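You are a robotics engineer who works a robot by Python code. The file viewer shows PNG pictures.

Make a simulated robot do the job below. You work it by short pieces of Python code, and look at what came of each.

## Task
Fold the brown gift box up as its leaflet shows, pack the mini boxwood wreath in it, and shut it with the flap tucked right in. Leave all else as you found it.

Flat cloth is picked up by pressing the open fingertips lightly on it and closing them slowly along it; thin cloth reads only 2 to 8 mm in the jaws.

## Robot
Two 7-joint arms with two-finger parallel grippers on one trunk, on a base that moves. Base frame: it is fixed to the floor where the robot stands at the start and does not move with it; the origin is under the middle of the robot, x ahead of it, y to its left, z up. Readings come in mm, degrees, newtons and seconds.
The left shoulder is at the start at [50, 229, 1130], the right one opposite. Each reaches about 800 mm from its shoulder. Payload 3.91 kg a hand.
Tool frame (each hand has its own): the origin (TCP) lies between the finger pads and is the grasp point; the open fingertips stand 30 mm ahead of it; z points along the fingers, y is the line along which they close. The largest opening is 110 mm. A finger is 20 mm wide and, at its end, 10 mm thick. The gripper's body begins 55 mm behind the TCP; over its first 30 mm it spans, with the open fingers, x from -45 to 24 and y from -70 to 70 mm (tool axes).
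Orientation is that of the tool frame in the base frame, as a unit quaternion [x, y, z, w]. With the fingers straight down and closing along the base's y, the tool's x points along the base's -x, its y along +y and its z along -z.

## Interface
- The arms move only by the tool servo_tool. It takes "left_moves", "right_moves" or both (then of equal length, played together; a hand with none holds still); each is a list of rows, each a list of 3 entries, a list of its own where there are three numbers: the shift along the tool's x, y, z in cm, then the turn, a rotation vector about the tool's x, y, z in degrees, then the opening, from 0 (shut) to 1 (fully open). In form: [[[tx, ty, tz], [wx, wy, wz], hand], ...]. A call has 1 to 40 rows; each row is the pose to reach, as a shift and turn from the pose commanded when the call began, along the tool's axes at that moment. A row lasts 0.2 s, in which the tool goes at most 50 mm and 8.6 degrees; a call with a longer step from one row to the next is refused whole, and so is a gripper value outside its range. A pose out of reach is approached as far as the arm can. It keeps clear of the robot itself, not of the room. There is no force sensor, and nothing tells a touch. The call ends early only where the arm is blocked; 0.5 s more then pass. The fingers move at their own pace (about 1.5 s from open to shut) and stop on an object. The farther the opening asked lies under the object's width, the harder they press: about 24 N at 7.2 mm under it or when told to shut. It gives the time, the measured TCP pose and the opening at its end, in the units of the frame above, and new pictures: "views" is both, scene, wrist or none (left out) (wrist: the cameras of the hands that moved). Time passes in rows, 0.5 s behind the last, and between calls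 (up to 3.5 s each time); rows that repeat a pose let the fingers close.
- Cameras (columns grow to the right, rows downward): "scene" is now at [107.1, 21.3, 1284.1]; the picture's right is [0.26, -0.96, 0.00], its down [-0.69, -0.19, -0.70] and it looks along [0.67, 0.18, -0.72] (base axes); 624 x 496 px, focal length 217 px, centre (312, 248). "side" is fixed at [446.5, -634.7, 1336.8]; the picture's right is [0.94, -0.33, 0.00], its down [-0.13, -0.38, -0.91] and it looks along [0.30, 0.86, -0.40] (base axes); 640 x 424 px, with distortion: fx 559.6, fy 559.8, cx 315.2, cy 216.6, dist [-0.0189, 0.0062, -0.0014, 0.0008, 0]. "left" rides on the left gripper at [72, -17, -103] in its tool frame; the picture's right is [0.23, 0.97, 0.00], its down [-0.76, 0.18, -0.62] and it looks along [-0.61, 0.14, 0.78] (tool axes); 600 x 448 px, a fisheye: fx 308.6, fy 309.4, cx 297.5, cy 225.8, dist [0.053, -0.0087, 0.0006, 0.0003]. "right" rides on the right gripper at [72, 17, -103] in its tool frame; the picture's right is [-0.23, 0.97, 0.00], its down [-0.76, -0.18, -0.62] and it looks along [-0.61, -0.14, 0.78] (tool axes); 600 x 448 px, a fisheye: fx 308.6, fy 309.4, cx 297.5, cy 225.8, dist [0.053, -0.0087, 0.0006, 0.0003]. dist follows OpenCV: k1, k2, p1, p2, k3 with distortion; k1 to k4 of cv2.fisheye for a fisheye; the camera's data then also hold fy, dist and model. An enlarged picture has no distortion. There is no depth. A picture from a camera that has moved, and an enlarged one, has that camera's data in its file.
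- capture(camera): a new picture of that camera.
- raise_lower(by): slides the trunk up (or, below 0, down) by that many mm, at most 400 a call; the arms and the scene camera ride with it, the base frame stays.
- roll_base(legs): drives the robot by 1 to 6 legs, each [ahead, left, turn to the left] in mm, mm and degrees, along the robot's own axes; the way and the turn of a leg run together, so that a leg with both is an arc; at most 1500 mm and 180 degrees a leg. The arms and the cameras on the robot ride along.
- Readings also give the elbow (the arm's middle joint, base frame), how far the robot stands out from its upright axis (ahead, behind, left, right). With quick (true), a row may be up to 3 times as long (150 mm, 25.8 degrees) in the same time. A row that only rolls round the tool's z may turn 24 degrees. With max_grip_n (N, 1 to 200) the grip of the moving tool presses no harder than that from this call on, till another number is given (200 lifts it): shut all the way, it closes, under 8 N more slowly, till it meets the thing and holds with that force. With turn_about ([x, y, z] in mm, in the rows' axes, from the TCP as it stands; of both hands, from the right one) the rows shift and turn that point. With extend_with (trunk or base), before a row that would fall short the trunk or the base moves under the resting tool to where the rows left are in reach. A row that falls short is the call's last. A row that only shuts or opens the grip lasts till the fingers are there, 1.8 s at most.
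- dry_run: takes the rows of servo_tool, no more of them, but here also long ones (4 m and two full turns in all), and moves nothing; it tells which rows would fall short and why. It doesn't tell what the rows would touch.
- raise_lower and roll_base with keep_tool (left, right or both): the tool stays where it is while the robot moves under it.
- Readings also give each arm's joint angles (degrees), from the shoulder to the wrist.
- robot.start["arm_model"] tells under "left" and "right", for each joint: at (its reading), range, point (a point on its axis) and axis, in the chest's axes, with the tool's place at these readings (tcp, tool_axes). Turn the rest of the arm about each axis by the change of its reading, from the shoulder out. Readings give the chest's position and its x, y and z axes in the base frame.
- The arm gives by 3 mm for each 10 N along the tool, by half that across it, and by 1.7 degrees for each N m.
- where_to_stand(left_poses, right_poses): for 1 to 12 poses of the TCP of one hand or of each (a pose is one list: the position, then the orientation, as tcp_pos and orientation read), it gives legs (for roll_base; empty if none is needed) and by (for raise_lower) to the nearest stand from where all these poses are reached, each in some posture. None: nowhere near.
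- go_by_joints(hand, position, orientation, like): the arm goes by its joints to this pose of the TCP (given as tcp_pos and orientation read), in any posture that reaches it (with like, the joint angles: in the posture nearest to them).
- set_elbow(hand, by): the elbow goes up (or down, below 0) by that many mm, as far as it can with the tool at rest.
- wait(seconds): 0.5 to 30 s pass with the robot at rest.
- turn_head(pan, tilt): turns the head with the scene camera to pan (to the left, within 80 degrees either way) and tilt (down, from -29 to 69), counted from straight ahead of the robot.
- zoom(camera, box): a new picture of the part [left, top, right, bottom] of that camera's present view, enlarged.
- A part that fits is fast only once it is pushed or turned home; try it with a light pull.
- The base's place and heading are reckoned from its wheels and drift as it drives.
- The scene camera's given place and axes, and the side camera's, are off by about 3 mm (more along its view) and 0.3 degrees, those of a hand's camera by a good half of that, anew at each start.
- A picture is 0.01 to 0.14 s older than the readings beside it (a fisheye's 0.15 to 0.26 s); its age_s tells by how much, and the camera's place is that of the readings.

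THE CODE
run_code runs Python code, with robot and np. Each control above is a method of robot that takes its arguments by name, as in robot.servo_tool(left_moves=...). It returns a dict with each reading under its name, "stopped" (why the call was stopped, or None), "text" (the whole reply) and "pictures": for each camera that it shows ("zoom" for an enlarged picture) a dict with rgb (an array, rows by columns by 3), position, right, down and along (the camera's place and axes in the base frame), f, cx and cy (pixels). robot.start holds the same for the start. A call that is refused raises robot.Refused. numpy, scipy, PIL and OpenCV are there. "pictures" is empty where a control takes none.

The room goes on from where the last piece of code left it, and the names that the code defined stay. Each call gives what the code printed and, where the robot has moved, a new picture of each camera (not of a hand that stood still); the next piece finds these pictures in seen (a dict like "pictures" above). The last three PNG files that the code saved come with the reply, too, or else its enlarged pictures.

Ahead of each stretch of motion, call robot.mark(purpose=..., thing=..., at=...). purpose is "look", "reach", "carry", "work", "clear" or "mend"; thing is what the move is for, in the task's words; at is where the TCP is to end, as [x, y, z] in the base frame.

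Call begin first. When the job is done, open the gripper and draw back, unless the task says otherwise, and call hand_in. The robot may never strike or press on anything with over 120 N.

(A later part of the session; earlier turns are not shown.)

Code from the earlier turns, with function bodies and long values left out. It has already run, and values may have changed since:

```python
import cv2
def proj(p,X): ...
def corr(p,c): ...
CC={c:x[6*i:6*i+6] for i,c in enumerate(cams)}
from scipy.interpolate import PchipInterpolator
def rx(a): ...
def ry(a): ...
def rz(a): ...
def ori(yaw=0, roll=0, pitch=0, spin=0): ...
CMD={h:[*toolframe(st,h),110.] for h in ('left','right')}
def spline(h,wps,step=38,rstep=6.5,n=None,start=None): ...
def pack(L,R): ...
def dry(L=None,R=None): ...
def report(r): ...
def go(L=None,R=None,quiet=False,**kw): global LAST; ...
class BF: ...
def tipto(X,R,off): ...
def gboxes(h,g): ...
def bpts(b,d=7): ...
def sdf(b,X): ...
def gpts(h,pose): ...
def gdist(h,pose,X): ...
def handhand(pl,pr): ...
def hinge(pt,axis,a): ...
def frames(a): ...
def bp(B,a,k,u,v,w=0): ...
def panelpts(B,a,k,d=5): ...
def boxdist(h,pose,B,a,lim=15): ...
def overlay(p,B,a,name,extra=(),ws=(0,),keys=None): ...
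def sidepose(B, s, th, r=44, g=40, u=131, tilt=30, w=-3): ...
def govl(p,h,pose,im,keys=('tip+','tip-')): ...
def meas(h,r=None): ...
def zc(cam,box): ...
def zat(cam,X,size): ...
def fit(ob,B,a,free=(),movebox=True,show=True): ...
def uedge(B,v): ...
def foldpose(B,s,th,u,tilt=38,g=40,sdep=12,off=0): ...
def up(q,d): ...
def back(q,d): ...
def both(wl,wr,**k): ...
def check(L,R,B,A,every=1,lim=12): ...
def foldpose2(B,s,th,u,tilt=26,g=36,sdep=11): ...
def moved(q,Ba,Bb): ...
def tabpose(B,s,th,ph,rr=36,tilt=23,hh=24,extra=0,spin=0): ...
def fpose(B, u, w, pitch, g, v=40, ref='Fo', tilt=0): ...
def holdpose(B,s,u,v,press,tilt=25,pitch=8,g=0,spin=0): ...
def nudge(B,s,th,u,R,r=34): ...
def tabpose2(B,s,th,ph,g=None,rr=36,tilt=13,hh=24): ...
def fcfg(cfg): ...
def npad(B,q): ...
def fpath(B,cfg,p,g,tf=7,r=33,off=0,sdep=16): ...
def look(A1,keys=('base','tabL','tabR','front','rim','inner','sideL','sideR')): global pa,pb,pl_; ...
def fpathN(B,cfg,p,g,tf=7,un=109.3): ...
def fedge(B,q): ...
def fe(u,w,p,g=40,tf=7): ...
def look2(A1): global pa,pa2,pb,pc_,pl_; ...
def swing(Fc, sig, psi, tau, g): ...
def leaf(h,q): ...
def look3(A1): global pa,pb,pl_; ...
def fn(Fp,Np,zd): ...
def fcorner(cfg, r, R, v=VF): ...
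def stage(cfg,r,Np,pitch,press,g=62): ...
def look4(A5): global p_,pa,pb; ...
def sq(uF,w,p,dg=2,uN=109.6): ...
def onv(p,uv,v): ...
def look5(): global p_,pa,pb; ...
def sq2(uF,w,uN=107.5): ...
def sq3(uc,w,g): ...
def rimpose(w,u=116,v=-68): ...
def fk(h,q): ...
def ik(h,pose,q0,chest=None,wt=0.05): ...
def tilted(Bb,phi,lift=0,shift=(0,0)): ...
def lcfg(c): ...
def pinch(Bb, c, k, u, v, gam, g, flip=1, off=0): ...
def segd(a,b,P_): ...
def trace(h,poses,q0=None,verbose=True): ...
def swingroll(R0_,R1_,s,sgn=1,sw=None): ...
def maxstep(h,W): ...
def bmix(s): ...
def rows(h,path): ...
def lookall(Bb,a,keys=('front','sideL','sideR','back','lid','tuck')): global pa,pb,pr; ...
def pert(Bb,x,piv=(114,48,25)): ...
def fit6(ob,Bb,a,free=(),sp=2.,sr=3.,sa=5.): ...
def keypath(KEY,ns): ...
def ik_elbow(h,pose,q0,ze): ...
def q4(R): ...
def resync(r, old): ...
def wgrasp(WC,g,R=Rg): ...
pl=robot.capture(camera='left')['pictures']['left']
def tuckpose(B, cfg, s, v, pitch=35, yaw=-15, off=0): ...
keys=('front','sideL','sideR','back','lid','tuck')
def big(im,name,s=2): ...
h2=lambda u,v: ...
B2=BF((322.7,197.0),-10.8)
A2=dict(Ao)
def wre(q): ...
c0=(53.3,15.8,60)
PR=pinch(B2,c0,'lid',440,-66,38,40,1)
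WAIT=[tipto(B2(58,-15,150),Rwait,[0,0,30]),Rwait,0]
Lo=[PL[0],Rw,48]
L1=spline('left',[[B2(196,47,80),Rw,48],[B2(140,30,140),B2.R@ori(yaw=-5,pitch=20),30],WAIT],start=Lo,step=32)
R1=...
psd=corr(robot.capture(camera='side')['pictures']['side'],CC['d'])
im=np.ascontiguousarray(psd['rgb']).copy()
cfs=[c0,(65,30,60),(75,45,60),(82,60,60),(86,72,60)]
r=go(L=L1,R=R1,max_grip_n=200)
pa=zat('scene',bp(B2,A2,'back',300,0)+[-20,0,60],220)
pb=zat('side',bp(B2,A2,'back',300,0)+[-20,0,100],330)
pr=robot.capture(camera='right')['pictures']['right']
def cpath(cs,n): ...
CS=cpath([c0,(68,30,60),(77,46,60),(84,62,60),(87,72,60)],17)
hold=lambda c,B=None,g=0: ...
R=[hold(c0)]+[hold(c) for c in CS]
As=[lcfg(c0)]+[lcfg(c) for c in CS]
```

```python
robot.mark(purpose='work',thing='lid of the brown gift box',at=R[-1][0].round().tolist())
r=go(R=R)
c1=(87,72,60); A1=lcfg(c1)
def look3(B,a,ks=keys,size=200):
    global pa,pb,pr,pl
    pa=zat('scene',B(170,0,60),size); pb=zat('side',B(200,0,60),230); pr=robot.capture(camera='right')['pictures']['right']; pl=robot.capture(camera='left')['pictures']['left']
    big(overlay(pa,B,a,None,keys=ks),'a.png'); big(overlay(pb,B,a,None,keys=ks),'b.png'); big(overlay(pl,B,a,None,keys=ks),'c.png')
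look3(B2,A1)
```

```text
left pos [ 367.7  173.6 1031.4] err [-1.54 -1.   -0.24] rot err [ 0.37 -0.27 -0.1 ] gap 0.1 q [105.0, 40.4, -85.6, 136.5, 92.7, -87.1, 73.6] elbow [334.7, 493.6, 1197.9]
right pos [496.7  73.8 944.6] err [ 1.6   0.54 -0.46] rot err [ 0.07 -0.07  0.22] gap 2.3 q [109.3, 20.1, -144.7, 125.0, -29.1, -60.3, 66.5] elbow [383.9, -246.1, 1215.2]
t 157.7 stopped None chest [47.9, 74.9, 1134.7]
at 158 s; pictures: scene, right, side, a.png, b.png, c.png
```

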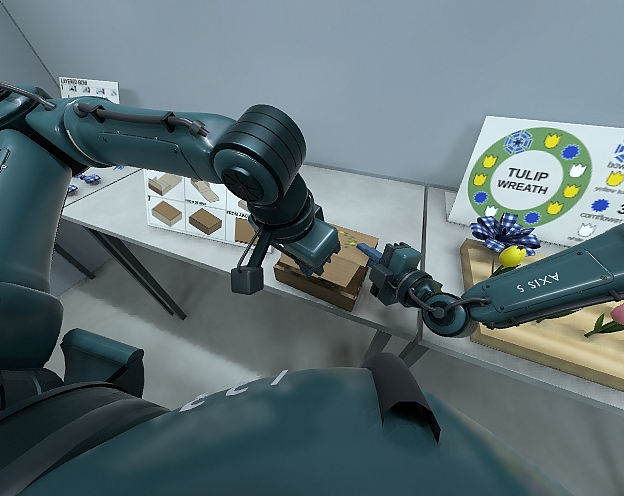

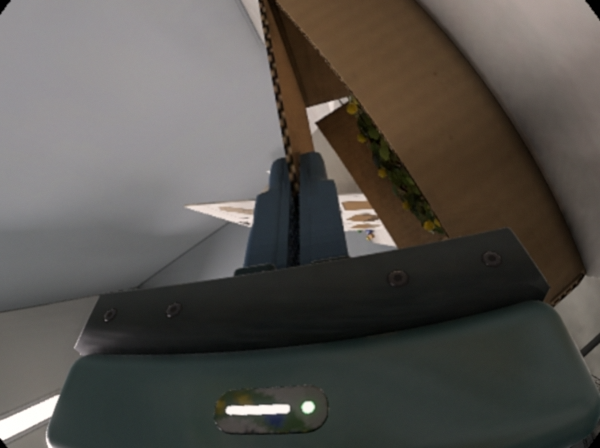

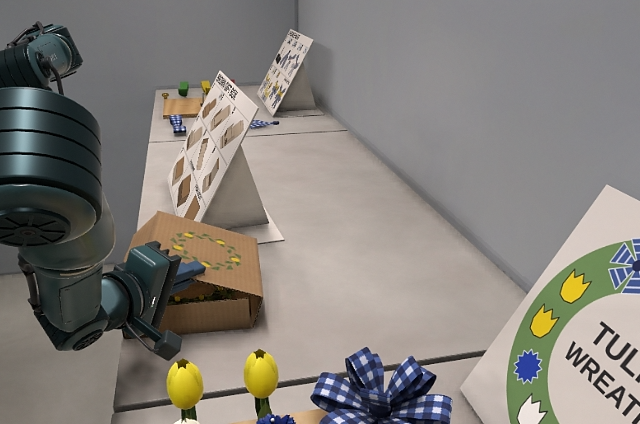

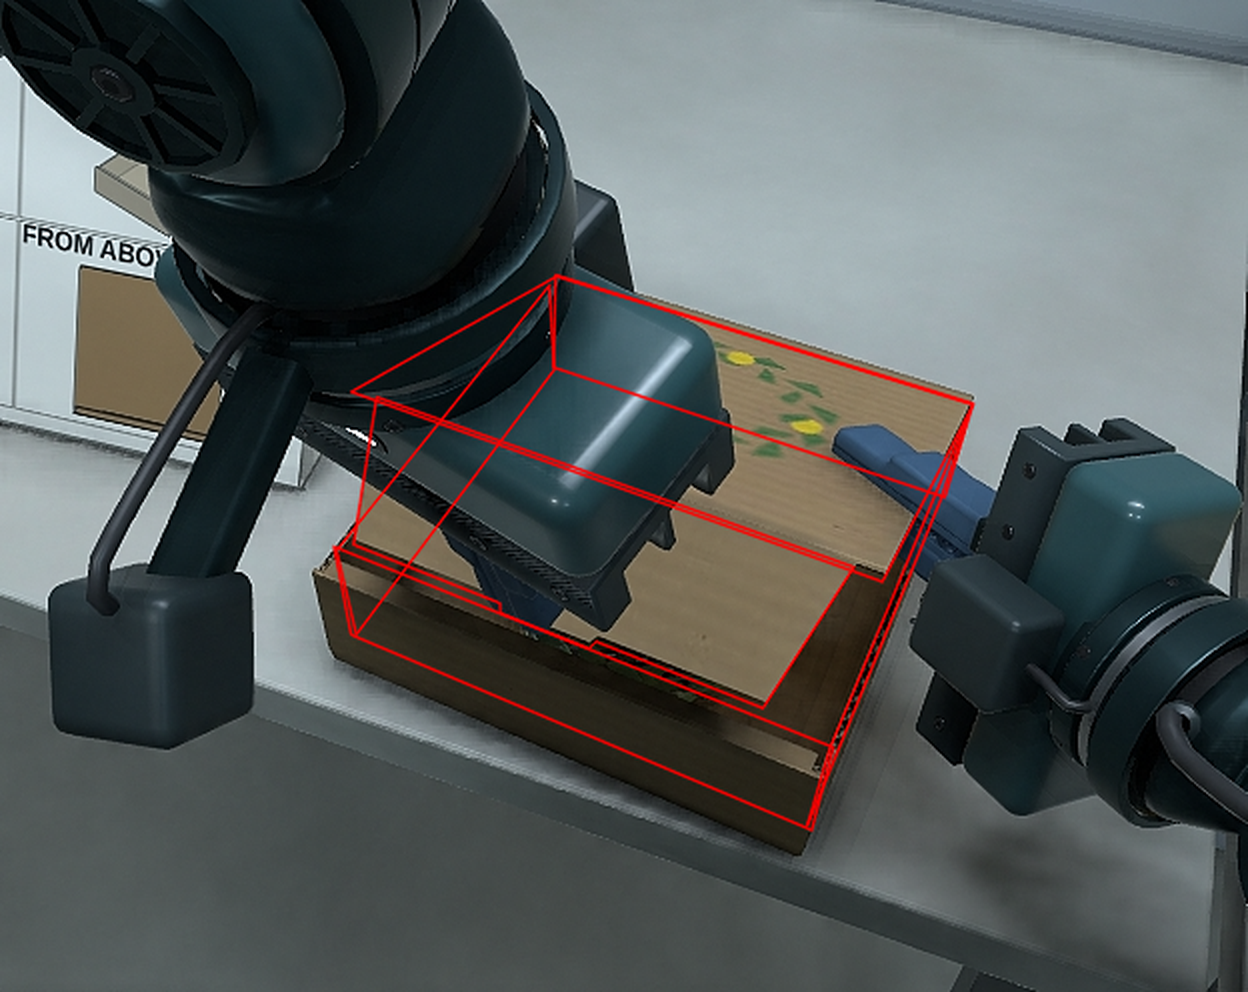

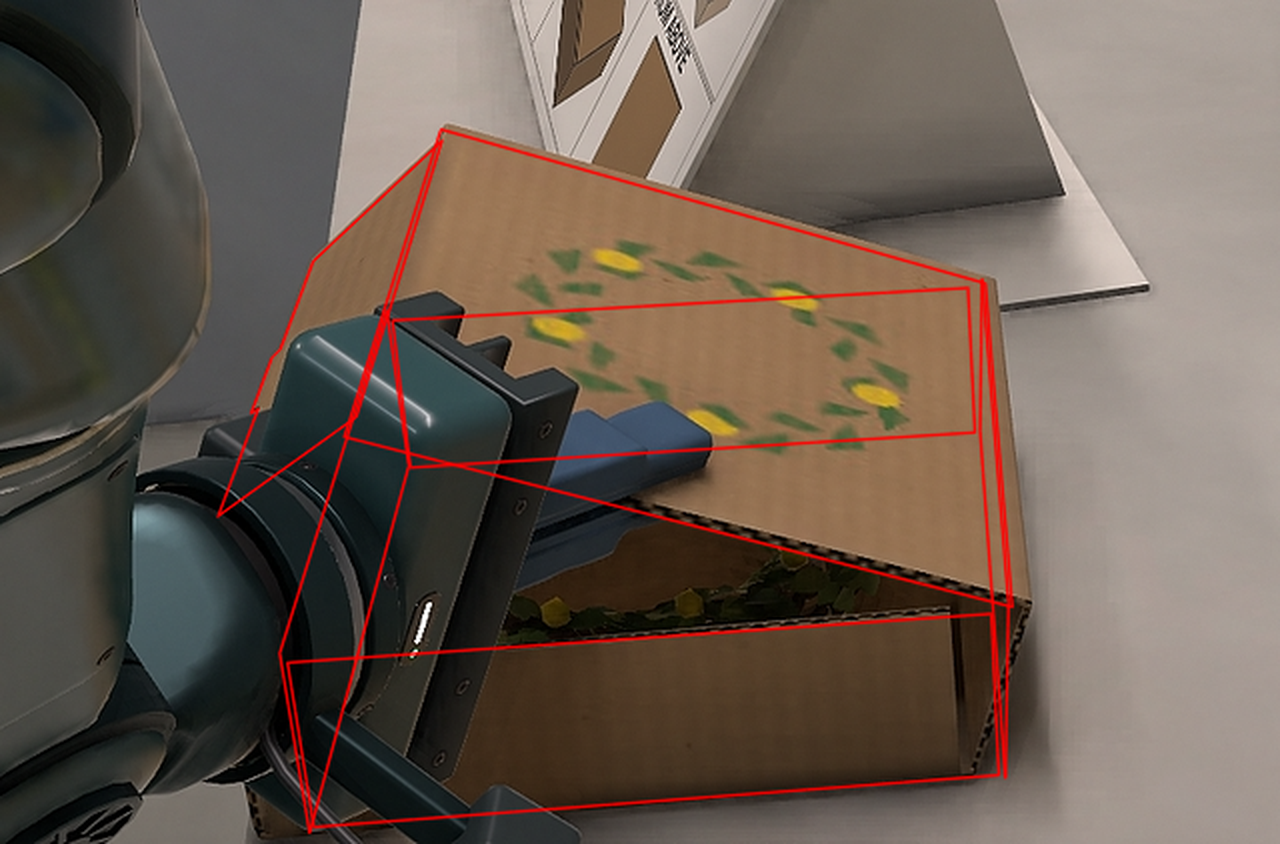

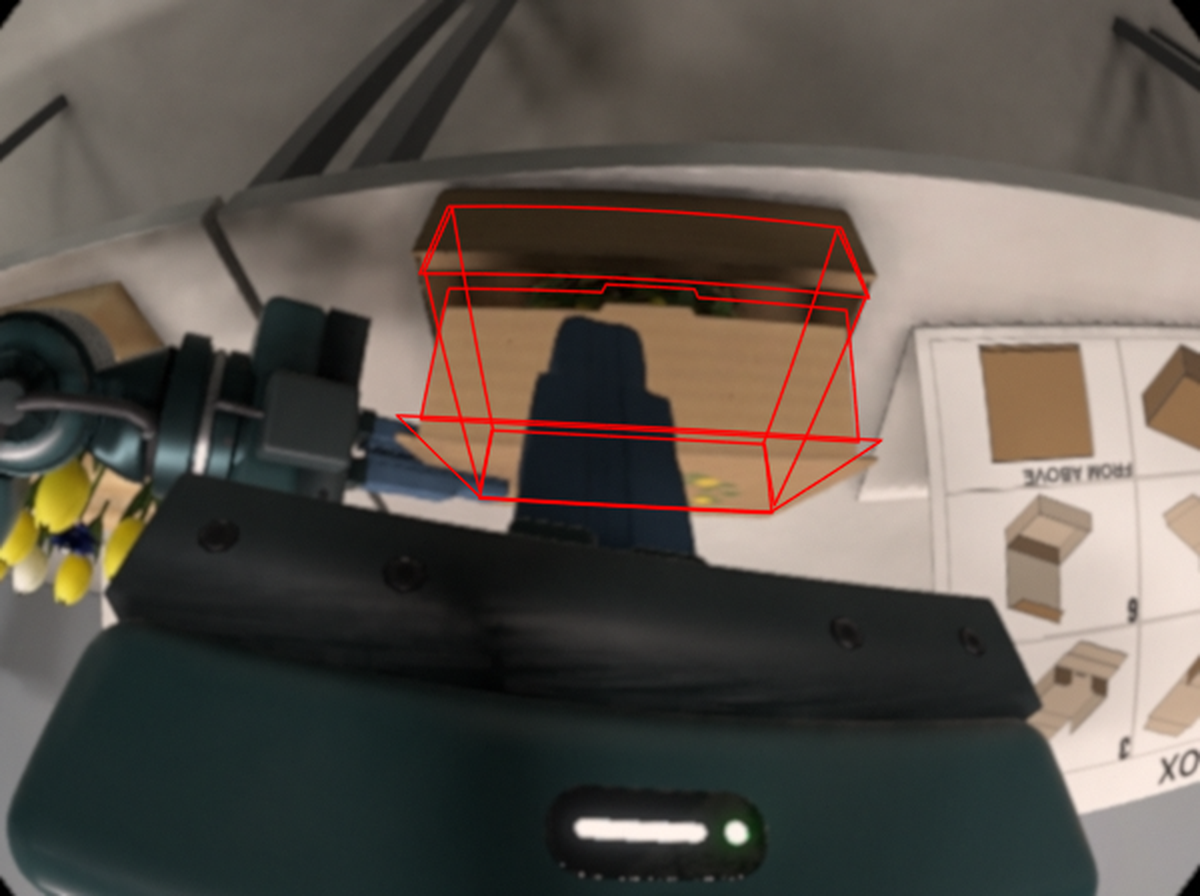

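```python
pa=zat('scene',B2(150,-10,50),150); pb=zat('side',B2(200,0,60),200)
big(pa['rgb'],'a.png'); big(pb['rgb'],'b.png'); big(pl['rgb'],'c.png')
```

```text
at 158 s; pictures: a.png, b.png, c.png
```

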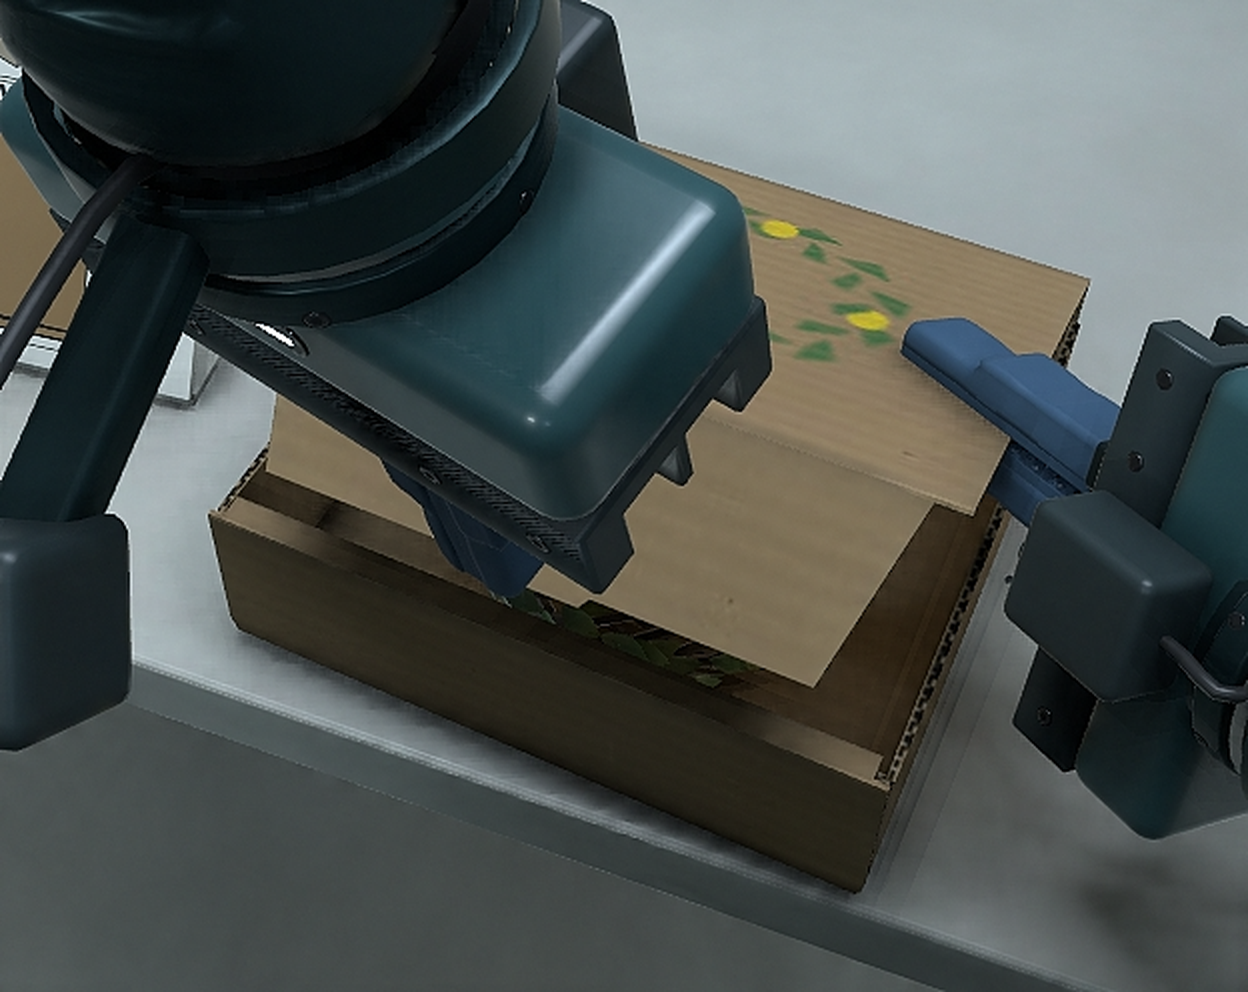

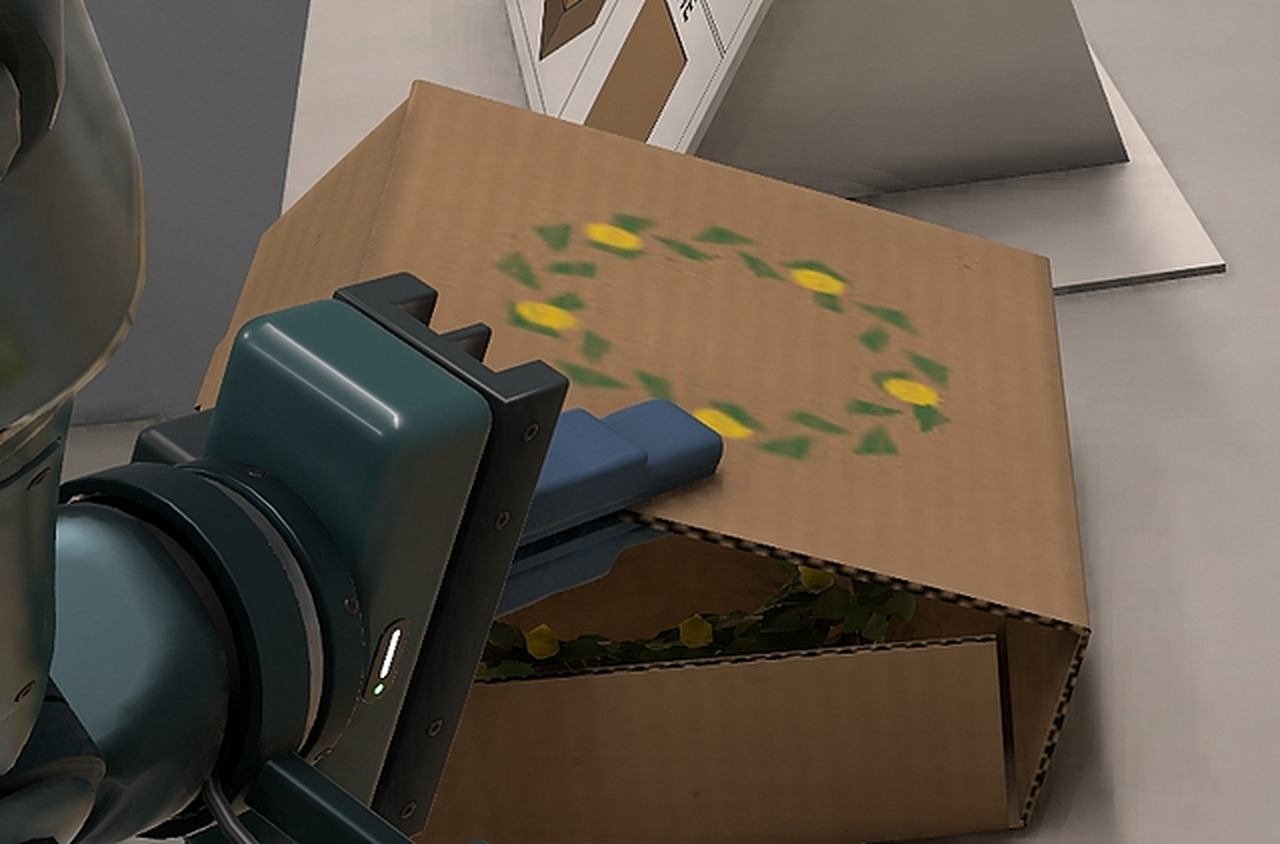

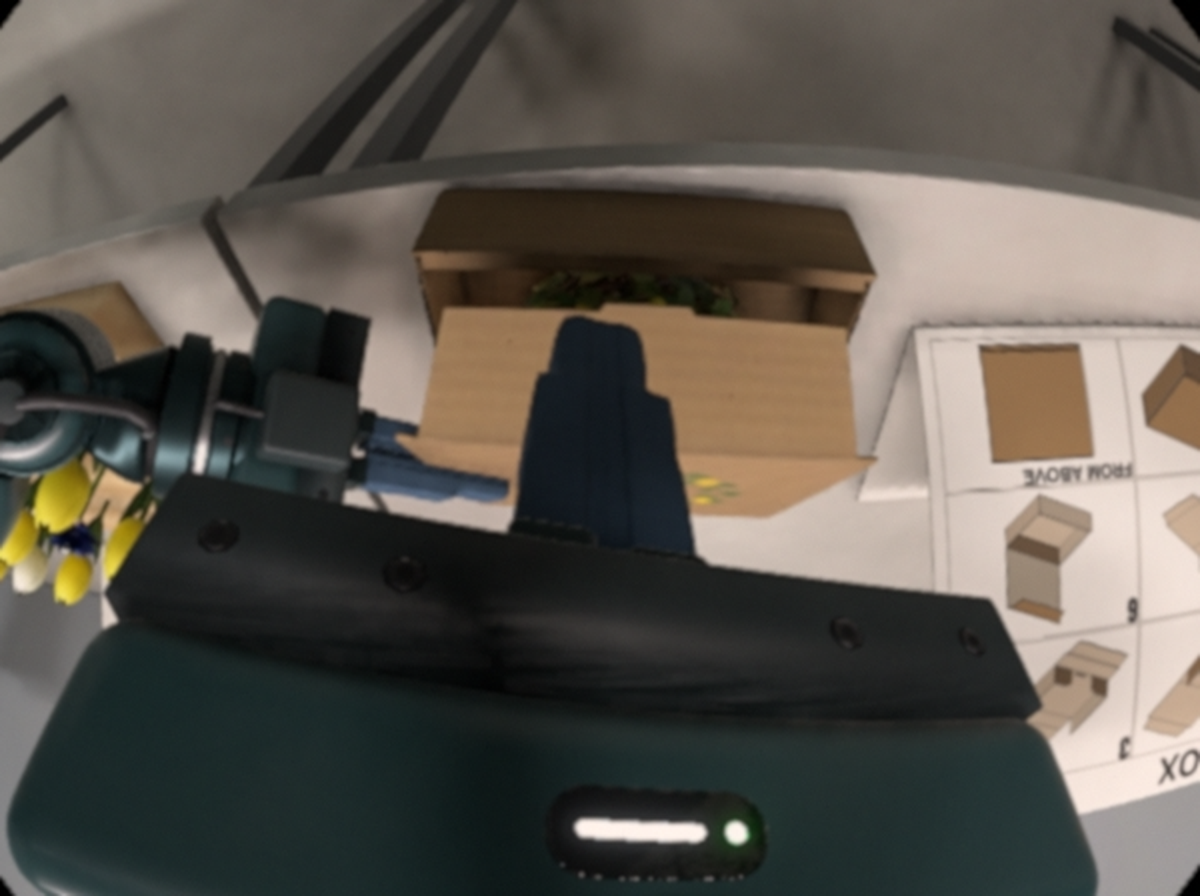

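```python
ob=[(pa,h2(209,515),('front',55.0,97,-3)),(pa,h2(238,628),('front',111,97,-3)),(pa,h2(861,892),('front',111,-97,-3)),(pa,h2(889,791),('front',55.0,-97,-3)),
    (pa,h2(1089,279),('lid',346,-96.2,-3)),(pa,h2(976,512),('lid',520.6,-96.2,-3)),(pa,h2(815,687),('tuck',570.4,-75.1,-3)),(pa,h2(265,470),('tuck',570.4,75.1,-3)),
    (pb,h2(415,80),('lid',520.6,96.2,-3)),(pb,h2(1049,258),('lid',346,96.2,-3)),(pb,h2(1090,629),('lid',346,-96.2,-3)),(pb,h2(995,643),('sideR',290,-147.3,-3)),(pb,h2(1026,826),('back',292,-96.2,-3)),(pb,h2(262,236),('tuck',570.4,75.1,-3)),
    (pl,h2(414,249),('front',55.0,-97,-3)),(pl,h2(876,274),('front',55.0,97,-3)),(pl,h2(444,308),('tuck',570.4,-75.1,-3)),(pl,h2(847,326),('tuck',570.4,75.1,-3)),(pl,h2(876,459),('lid',520.6,96.2,-3)),(pl,h2(397,437),('lid',520.6,-96.2,-3))]
B3,A3=fit(ob,B2,A1,free=('back','lid','tuck'))
fit(ob[:14],B2,A1,free=('back','lid','tuck'))
print('edge u',[uedge(B3,v) for v in(-97,97)] )
print('tip',B3.inv(bp(B3,A3,'tuck',573.4,0,-3)),'crease',B3.inv(bp(B3,A3,'lid',519.6,0,-3)))
m=meas('right'); tip=m[0]+m[1][:,2]*29.5; print('tip in lid',(np.linalg.inv(frames(A3)['lid'])@np.r_[B3.inv(tip),1])[:3])
```

```text
B [312.08 197.18 852.8 ] -10.26 {'sideL': 87.5, 'sideR': 89.0, 'tabL': 90.0, 'tabR': 90.0, 'front': 89.5, 'rim': 88.0, 'inner': 92.0, 'back': 73.2, 'lid': 84.6, 'tuck': 61.5} res mm [ 0.1 -0.4 -0.9  1.6 -0.1  1.6  0.  -1.2  0.2 -0.2  0.7 -2.8  0.5 -1.8  0.3 -1.   1.2 -2.8  0.2  0.4  0.4  0.3  1.3  1.8  0.7  2.4  1.  -2.6 -1.3
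  1.   0.9 -0.3  0.6 -3.4 -0.8 -3.2  1.5 -2.3 -0.4 -2.3]
B [312.12 197.4  852.8 ] -10.24 {'sideL': 87.5, 'sideR': 89.0, 'tabL': 90.0, 'tabR': 90.0, 'front': 89.5, 'rim': 88.0, 'inner': 92.0, 'back': 73.4, 'lid': 85.3, 'tuck': 60.9} res mm [-0.1 -0.5 -1.1  1.5 -0.4  1.5 -0.2 -1.4 -0.2 -0.3 -0.3 -0.5 -0.3  0.3 -0.2  1.3  0.3 -0.6 -0.   0.2  0.2  0.   1.4  1.6  0.8  2.2  0.3 -0.3]
edge u [np.float64(108.49570080592187), np.float64(95.10135390682943)]
tip [106.78  -0.    82.6 ] crease [149.93   0.   116.89]
tip in lid [442.12 -65.35  -0.6 ]
at 158 s; pictures: none, as the robot has not moved
```

```python
B3,A3=fit(ob[:14],B2,A1,free=('back','lid','tuck'),show=False)
B3=BF(B3.o[:2]+[-0.3,0],B3.a)
c3=(A3['back'],A3['lid'],A3['tuck'])
def lidT(B,c):
    a=lcfg(c); X=bp(B,a,'lid',440,0,0); t=bp(B,a,'lid',441,0,0)-X; n=bp(B,a,'lid',440,0,1)-X
    return X,np.stack([t,np.cross(n,t),n],1)
R3=[CMD['right'][0].copy(),CMD['right'][1].copy(),0]
def rhold(B,c,g=0,ref=None):
    X0,M0=lidT(B3,c3); X,M=lidT(B,c); return [X+M@M0.T@(R3[0]-X0),M@M0.T@R3[1],g]
def tpose(B,cfg,s,v,pitch=14,roll=-10,off=0):
    a=lcfg(cfg); X=bp(B,a,'tuck',519.6+s,v,-3-off); R=B.R@ori(roll=roll,pitch=pitch)
    return [tipto(X,R,[-9,0,29.3]),R,0]
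for v,roll in [(-25,0),(-40,0),(-40,-12),(-50,-15)]:
    print(v,roll)
    for c in [c3,(c3[0],c3[1],97),(c3[0],168-c3[0],97)]:
        l=tpose(B3,c,22,v,roll=roll); r_=rhold(B3,c)
        X=np.vstack(list(gpts('right',r_).values()))
        print('  ',handhand(l,r_),boxdist('left',l,B3,lcfg(c)),boxdist('right',r_,B3,lcfg(c)),'low',X[X[:,2].argmin()].round(),'tip',B3.inv(bp(B3,lcfg(c),'tuck',573.4,0,-3)).round(1))
print(gboxes('left',0))
```

```text
-25 0
   (50.2, 'rail', 'block') {'tuck': (0.9, 'tip+')} {'lid': (-2.0, 'tip+')} low [428.   6. 889.] tip [105.8   0.   80.1]
   (41.4, 'rail', 'block') {'lid': (9.9, 'tip+'), 'tuck': (0.2, 'tip+')} {'lid': (-2.0, 'tip+')} low [428.   6. 889.] tip [133.4  -0.   61.4]
   (40.3, 'rail', 'block') {'front': (9.4, 'tip+'), 'rim': (5.4, 'tip+'), 'inner': (6.4, 'tip+'), 'lid': (6.9, 'tip+'), 'tuck': (-0.2, 'tip+')} {'sideR': (8.6, 'fin+'), 'lid': (-2.0, 'tip+')} low [433.   5. 863.] tip [134.    0.   32.7]
-40 0
   (42.9, 'rail', 'block') {'tuck': (0.9, 'tip+')} {'lid': (-2.0, 'tip+')} low [428.   6. 889.] tip [105.8   0.   80.1]
   (33.1, 'rail', 'block') {'lid': (9.9, 'tip+'), 'tuck': (0.2, 'tip+')} {'lid': (-2.0, 'tip+')} low [428.   6. 889.] tip [133.4  -0.   61.4]
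   (31.7, 'rail', 'rail') {'front': (9.4, 'tip+'), 'rim': (5.4, 'tip+'), 'inner': (6.4, 'tip+'), 'lid': (6.9, 'tip+'), 'tuck': (-0.2, 'tip+')} {'sideR': (8.6, 'fin+'), 'lid': (-2.0, 'tip+')} low [433.   5. 863.] tip [134.    0.   32.7]
-40 -12
   (60.8, 'rail', 'block') {'tuck': (-0.8, 'tip+')} {'lid': (-2.0, 'tip+')} low [428.   6. 889.] tip [105.8   0.   80.1]
   (51.9, 'rail', 'block') {'lid': (9.5, 'tip-'), 'tuck': (-0.2, 'tip-')} {'lid': (-2.0, 'tip+')} low [428.   6. 889.] tip [133.4  -0.   61.4]
   (47.4, 'rail', 'rail') {'front': (8.2, 'tip+'), 'rim': (4.1, 'tip+'), 'inner': (4.8, 'tip+'), 'lid': (6.5, 'tip-'), 'tuck': (-0.6, 'tip-')} {'sideR': (8.6, 'fin+'), 'lid': (-2.0, 'tip+')} low [433.   5. 863.] tip [134.    0.   32.7]
-50 -15
   (53.6, 'tip-', 'block') {'tuck': (-1.2, 'tip+')} {'lid': (-2.0, 'tip+')} low [428.   6. 889.] tip [105.8   0.   80.1]
   (50.7, 'rail', 'block') {'lid': (9.5, 'tip-'), 'tuck': (-0.3, 'tip-')} {'lid': (-2.0, 'tip+')} low [428.   6. 889.] tip [133.4  -0.   61.4]
   (44.6, 'rail', 'rail') {'tabR': (14.8, 'tip-'), 'front': (7.9, 'tip+'), 'rim': (3.8, 'tip+'), 'inner': (4.6, 'tip+'), 'lid': (6.6, 'tip-'), 'tuck': (-0.7, 'tip-')} {'sideR': (8.6, 'fin+'), 'lid': (-2.0, 'tip+')} low [433.   5. 863.] tip [134.    0.   32.7]
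{'tip+': array([[-10. ,  10. ],
       [  0. ,  10. ],
       [  3. ,  29.5]]), 'fin+': array([[-11.,  11.],
       [  0.,  15.],
       [-42.,   3.]]), 'car+': array([[-14.,  14.],
       [ -2.,  25.],
       [-66., -42.]]), 'tip-': array([[-10. ,  10. ],
       [-10. ,  -0. ],
       [  3. ,  29.5]]), 'fin-': array([[-11.,  11.],
       [-15.,  -0.],
       [-42.,   3.]]), 'car-': array([[-14.,  14.],
       [-25.,   2.],
       [-66., -42.]]), 'rail': array([[-24.,  24.],
       [-61.,  61.],
       [-80., -55.]]), 'body': array([[ -25.,   25.],
       [ -71.,   71.],
       [-122.,  -80.]]), 'block': array([[ -45.,  -24.],
       [ -30.,   30.],
       [-120.,  -67.]]), 'cam': array([[  52.,  100.],
       [ -41.,    7.],
       [-138.,  -85.]]), 'brk': array([[  24.,   70.],
       [ -27.,   -7.],
       [-150., -120.]]), 'wrist': array([[ -46.,   46.],
       [ -46.,   46.],
       [-240., -122.]])}
at 158 s; pictures: none, as the robot has not moved
```

```python
tp=lambda c,off=0,B=None:tpose(B or B3,c,21,-40,pitch=14,roll=-8,off=off)
wp=[tp(c3,22),tp(c3,2),tp((c3[0],c3[1],75)),tp((c3[0],c3[1],87)),tp((c3[0],c3[1],97))]
La=spline('left',wp[:2],step=24); Lb=[tp((c3[0],c3[1],t)) for t in (68,77,86,93,97)]
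La=spline('left',wp[:1],step=26,n=6)[:5]+[tp(c3,13),tp(c3,4)]
L=La+Lb
print([round(float(np.linalg.norm(b[0]-a[0]))) for a,b in zip([CMD['left']]+L,L)])
check(L,None,B3,[lcfg(c3)]*len(La)+[lcfg((c3[0],c3[1],t)) for t in (68,77,86,93,97)])
dry(L)
```

```text
[4, 12, 14, 14, 12, 13, 9, 7, 3, 3, 3, 1]
0 (105.2, 'tip-', 'block') L {} R 
1 (95.8, 'tip-', 'block') L {} R 
2 (84.7, 'tip-', 'block') L {} R 
3 (74.7, 'tip-', 'block') L {} R 
4 (67.3, 'tip-', 'block') L {} R 
5 (64.1, 'tip-', 'block') L {'tuck': (11.6, 'tip+')} R 
6 (58.6, 'rail', 'block') L {'tuck': (2.9, 'tip+')} R 
7 (53.1, 'rail', 'block') L {'tuck': (-0.0, 'tip-')} R 
8 (50.6, 'rail', 'block') L {'tuck': (-0.2, 'tip-')} R 
9 (48.5, 'rail', 'block') L {'tuck': (-0.3, 'tip-')} R 
10 (47.1, 'rail', 'block') L {'lid': (10.4, 'tip-'), 'tuck': (-0.5, 'tip-')} R 
11 (46.3, 'rail', 'block') L {'lid': (9.2, 'tip-'), 'tuck': (-0.5, 'tip-')} R 
every row is in reach
at 158 s; pictures: scene, side
```

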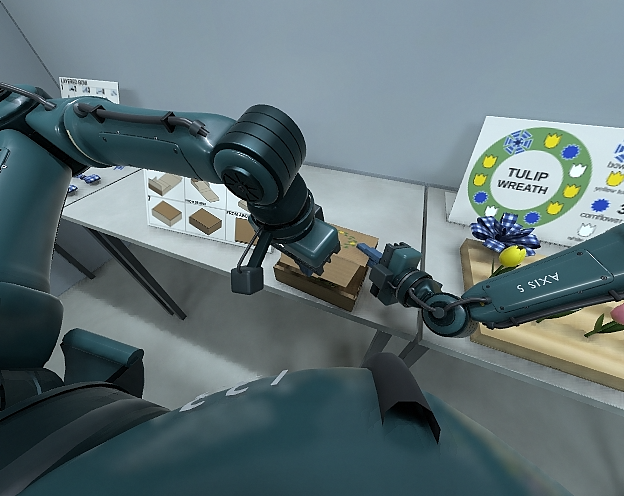

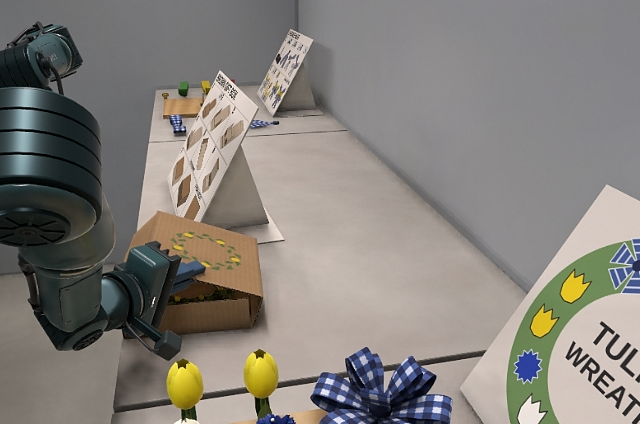

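```python
ts=(69,80,90,97,100)
L=spline('left',[tp(c3,22)],step=26,n=5)[:4]+[tp(c3,15),tp(c3,4)]+[tp((c3[0],c3[1],t)) for t in ts]
robot.mark(purpose='work',thing='tuck flap of the brown gift box',at=L[-1][0].round().tolist())
r=go(L=L)
c4=(c3[0],c3[1],98)
def look3(B,a,ks=keys,size=150,ov=True):
    global pa,pb,pr,pl
    pa=zat('scene',B(150,-10,50),size); pb=zat('side',B(200,0,50),210); pr=robot.capture(camera='right')['pictures']['right']; pl=robot.capture(camera='left')['pictures']['left']
    for p,n in((pa,'a.png'),(pb,'b.png'),(pl,'c.png')): big(overlay(p,B,a,None,keys=ks,ws=(-3,)) if ov else p['rgb'],n)
look3(B3,lcfg(c4),ks=('front','sideR','back','lid','tuck'))
```

```text
left pos [428.5 138.4 970.6] err [-1.67 -0.68 -1.08] rot err [0.47 0.31 0.03] gap 0.1 q [95.9, 35.0, -92.2, 123.4, 82.8, -78.3, 79.9] elbow [355.6, 468.0, 1159.4]
right pos [497.4  73.  945.9] err [ 2.3  -0.26  0.84] rot err [ 0.03 -0.05  0.01] gap 2.3 q [109.3, 20.1, -144.7, 125.0, -28.8, -60.5, 66.5] elbow [383.9, -246.1, 1215.2]
t 160.2 stopped None chest [47.9, 74.9, 1134.8]
at 160 s; pictures: scene, left, side, a.png, b.png, c.png
```

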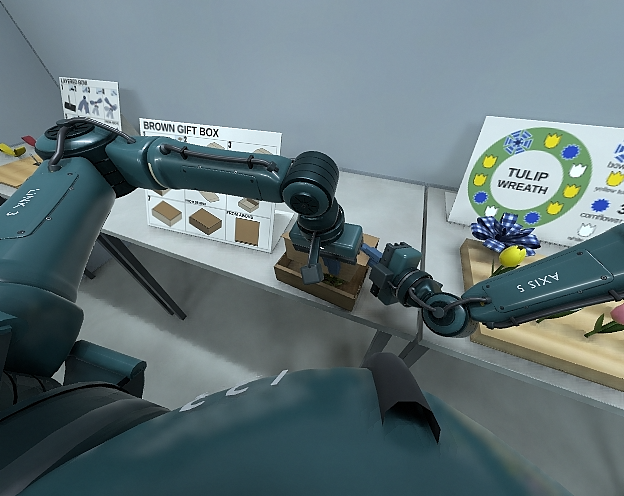

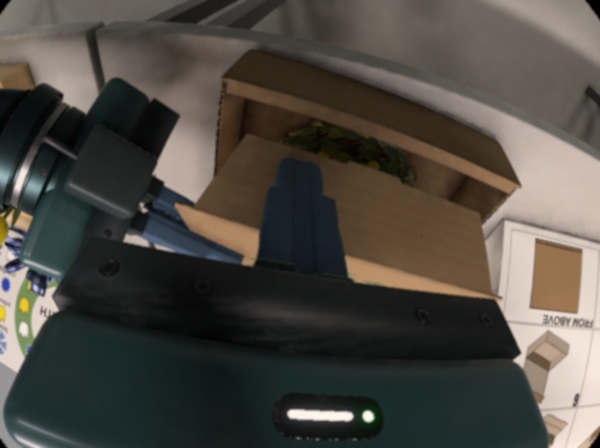

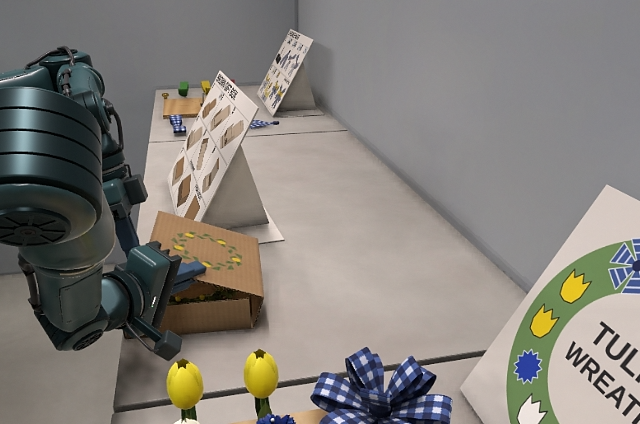

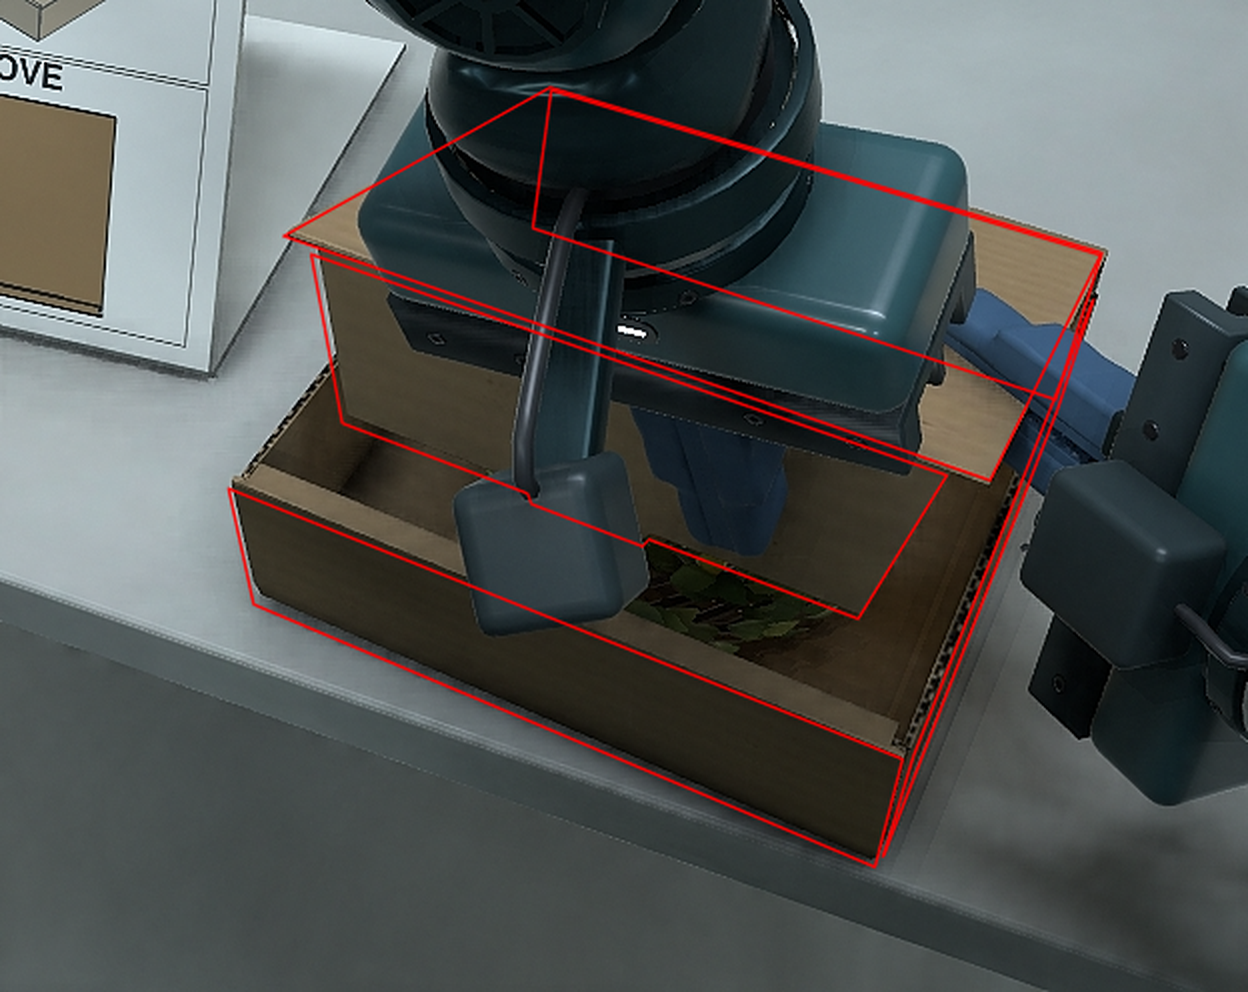

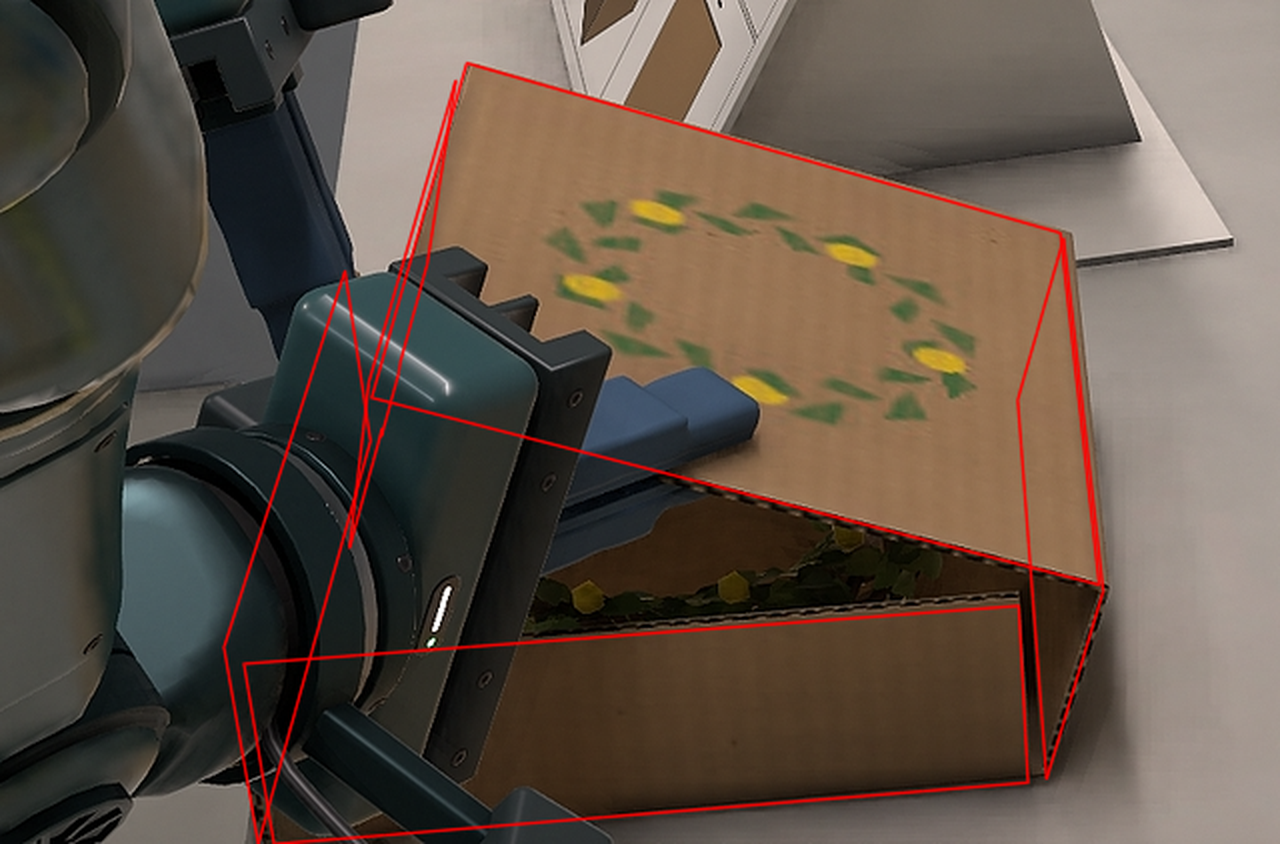

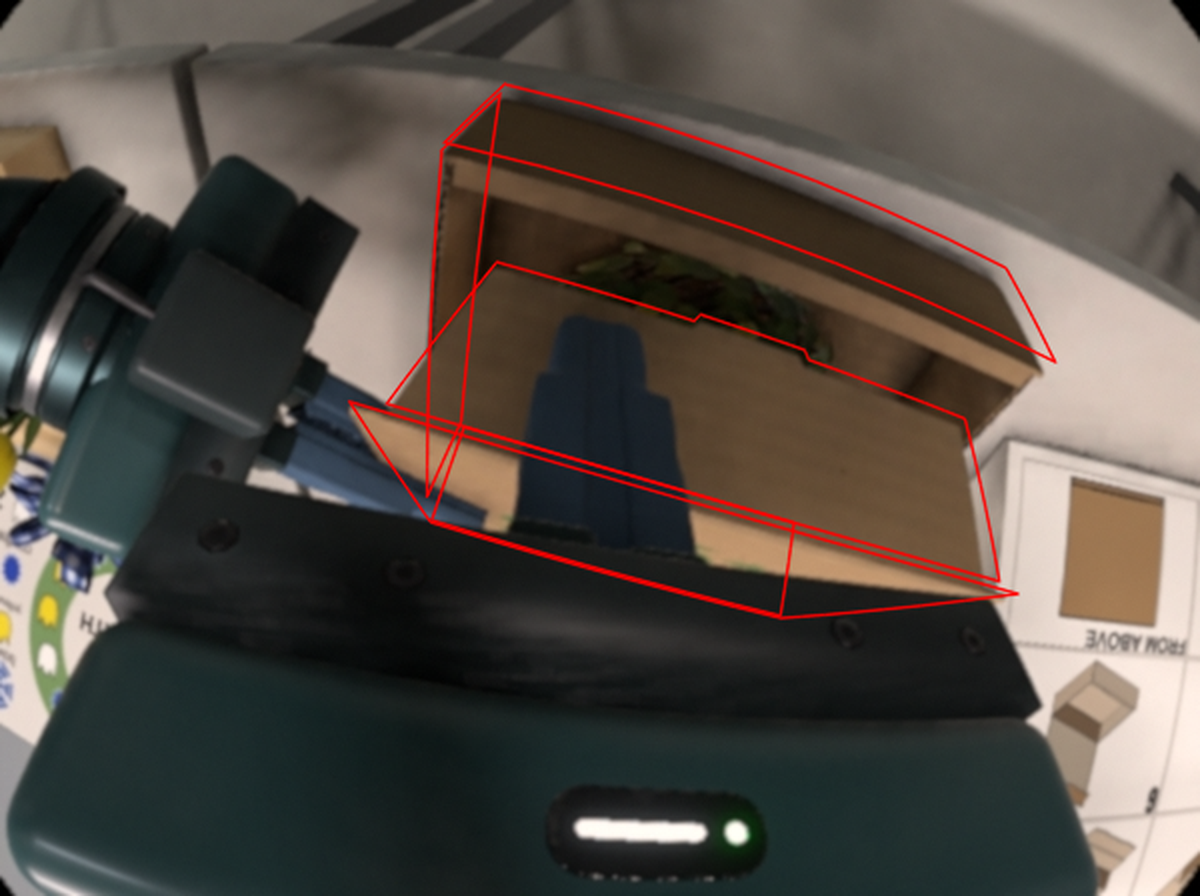

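```python
def wpose(B,u,v,w,pitch=14,roll=-8):
    R=B.R@ori(roll=roll,pitch=pitch); return [tipto(B(u,v,w),R,[-9,0,29.3]),R,0]
tot=[160,162.3,164.7,166.4,167]; cs=[(c3[0],t-c3[0],k) for t,k in zip(tot,(100,100,99,98,96))]
L=[tp(c) for c in cs]; R=[rhold(B3,c) for c in cs]
print(B3.inv(L[-1][0]+L[-1][1]@[-9,0,29.3]))
L2=spline('left',[wpose(B3,118,-36,73),wpose(B3,101,-30,66),wpose(B3,99,-25,44),wpose(B3,104,-22,29)],start=L[-1],step=17)
L3=[wpose(B3,u,-22,28) for u in (110,116,121,125,126.5)]
LL=L+L2+L3; RR=R+[R[-1]]*(len(LL)-len(R))
c5=(c3[0],167-c3[0],80)
check(LL,RR,B3,[lcfg(c) for c in cs]+[lcfg(c5)]*20,lim=8)
print([B3.inv(l[0]+l[1]@[-9,0,29.3]).round().tolist() for l in L2])
dry(LL,RR)
```

```text
[136.77 -40.    68.43]
0 (45.6, 'rail', 'block') L {'lid': (7.8, 'tip-'), 'tuck': (-0.6, 'tip-')} R {'lid': (-2.0, 'tip+')}
1 (45.2, 'rail', 'block') L {'lid': (7.1, 'tip-'), 'tuck': (-0.6, 'tip-')} R {'lid': (-2.0, 'tip+')}
2 (44.6, 'rail', 'rail') L {'lid': (6.7, 'tip-'), 'tuck': (-0.6, 'tip-')} R {'lid': (-2.0, 'tip+')}
3 (43.1, 'rail', 'rail') L {'lid': (6.5, 'tip-'), 'tuck': (-0.6, 'tip-')} R {'lid': (-2.0, 'tip+')}
4 (43.0, 'rail', 'rail') L {'lid': (7.0, 'tip-'), 'tuck': (-0.6, 'tip-')} R {'lid': (-2.0, 'tip+')}
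5 (46.8, 'rail', 'rail') L {'tuck': (-1.5, 'tip+')} R {'lid': (-2.0, 'tip+')}
6 (54.1, 'rail', 'block') L {} R {'lid': (-2.0, 'tip+')}
7 (60.0, 'rail', 'block') L {} R {'lid': (-2.0, 'tip+')}
8 (59.8, 'rail', 'block') L {} R {'lid': (-2.0, 'tip+')}
9 (56.1, 'rail', 'block') L {} R {'lid': (-2.0, 'tip+')}
10 (53.9, 'rail', 'block') L {'front': (5.8, 'tip+')} R {'lid': (-2.0, 'tip+')}
11 (52.8, 'rail', 'block') L {'front': (3.9, 'tip+')} R {'lid': (-2.0, 'tip+')}
12 (49.7, 'rail', 'block') L {'tabR': (5.9, 'tip-'), 'front': (-1.1, 'tip+'), 'rim': (4.6, 'fin-'), 'inner': (3.9, 'tip-')} R {'lid': (-2.0, 'tip+')}
13 (47.1, 'rail', 'block') L {'tabR': (5.7, 'tip-'), 'front': (-4.0, 'tip-'), 'rim': (-1.1, 'fin+'), 'inner': (-1.7, 'tip+'), 'tuck': (4.6, 'tip+')} R {'lid': (-2.0, 'tip+')}
14 (45.5, 'rail', 'block') L {'tabR': (5.3, 'tip-'), 'front': (-4.0, 'tip-'), 'rim': (-3.3, 'fin+'), 'inner': (-4.2, 'tip+'), 'tuck': (-0.3, 'tip+')} R {'lid': (-2.0, 'tip+')}
15 (44.6, 'rail', 'block') L {'tabR': (5.1, 'tip-'), 'front': (-4.0, 'tip+'), 'rim': (-4.3, 'fin+'), 'inner': (-5.0, 'tip+'), 'tuck': (-2.2, 'tip+')} R {'lid': (-2.0, 'tip+')}
16 (44.3, 'rail', 'block') L {'tabR': (5.1, 'tip-'), 'front': (-4.4, 'tip+'), 'rim': (-4.7, 'fin+'), 'inner': (-5.0, 'tip+'), 'tuck': (-2.7, 'tip+')} R {'lid': (-2.0, 'tip+')}
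[[133.0, -39.0, 70.0], [121.0, -37.0, 73.0], [106.0, -32.0, 70.0], [100.0, -28.0, 60.0], [99.0, -25.0, 44.0], [102.0, -23.0, 33.0], [104.0, -22.0, 29.0]]
every row is in reach
at 160 s; pictures: scene, side
```

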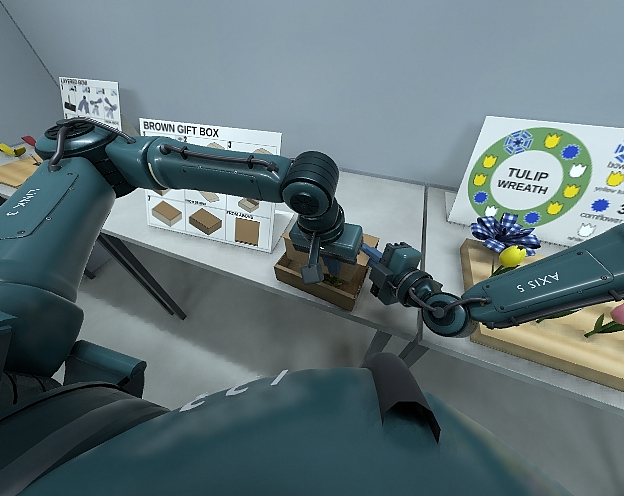

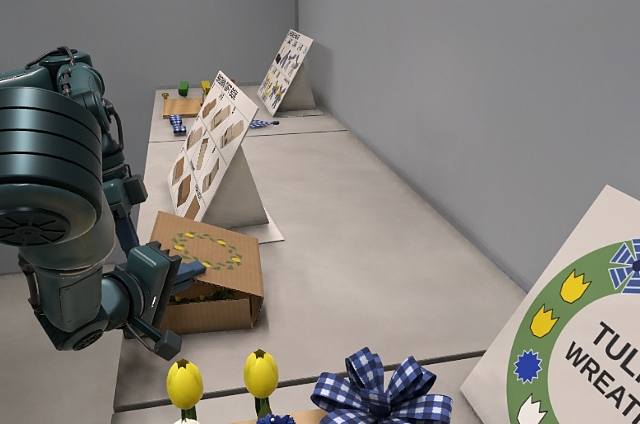

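```python
L2=spline('left',[wpose(B3,117,-36,73),wpose(B3,97,-30,67),wpose(B3,92,-25,45),wpose(B3,99,-22,29)],start=L[-1],step=19)
L3=[wpose(B3,u,-22,28) for u in (107,114,120,124.5,126.5)]
LL=L+L2+L3
robot.mark(purpose='work',thing='tuck flap of the brown gift box',at=LL[-1][0].round().tolist())
r=go(L=LL,R=R)
B4=BF(B3(15.5,0,0)[:2],B3.a); c6=(89,78,96)
look3(B4,lcfg(c6),ks=('front','sideR','back','lid','tuck'))
```

```text
left pos [417.5 160.2 904.6] err [ 0.03  0.54 -2.2 ] rot err [ 0.49  0.41 -0.1 ] gap 0.1 q [89.5, 39.4, -98.3, 127.3, 72.3, -73.3, 80.9] elbow [345.3, 487.8, 1124.3]
right pos [493.   74.4 930.3] err [2.8  0.26 1.2 ] rot err [ 0.06 -0.42 -0.57] gap 2.3 q [98.9, 24.4, -139.0, 123.4, -34.4, -64.8, 52.6] elbow [387.2, -269.5, 1159.0]
t 164.1 stopped None chest [47.0, 76.1, 1130.0]
at 164 s; pictures: scene, right, left, side, a.png, b.png, c.png
```

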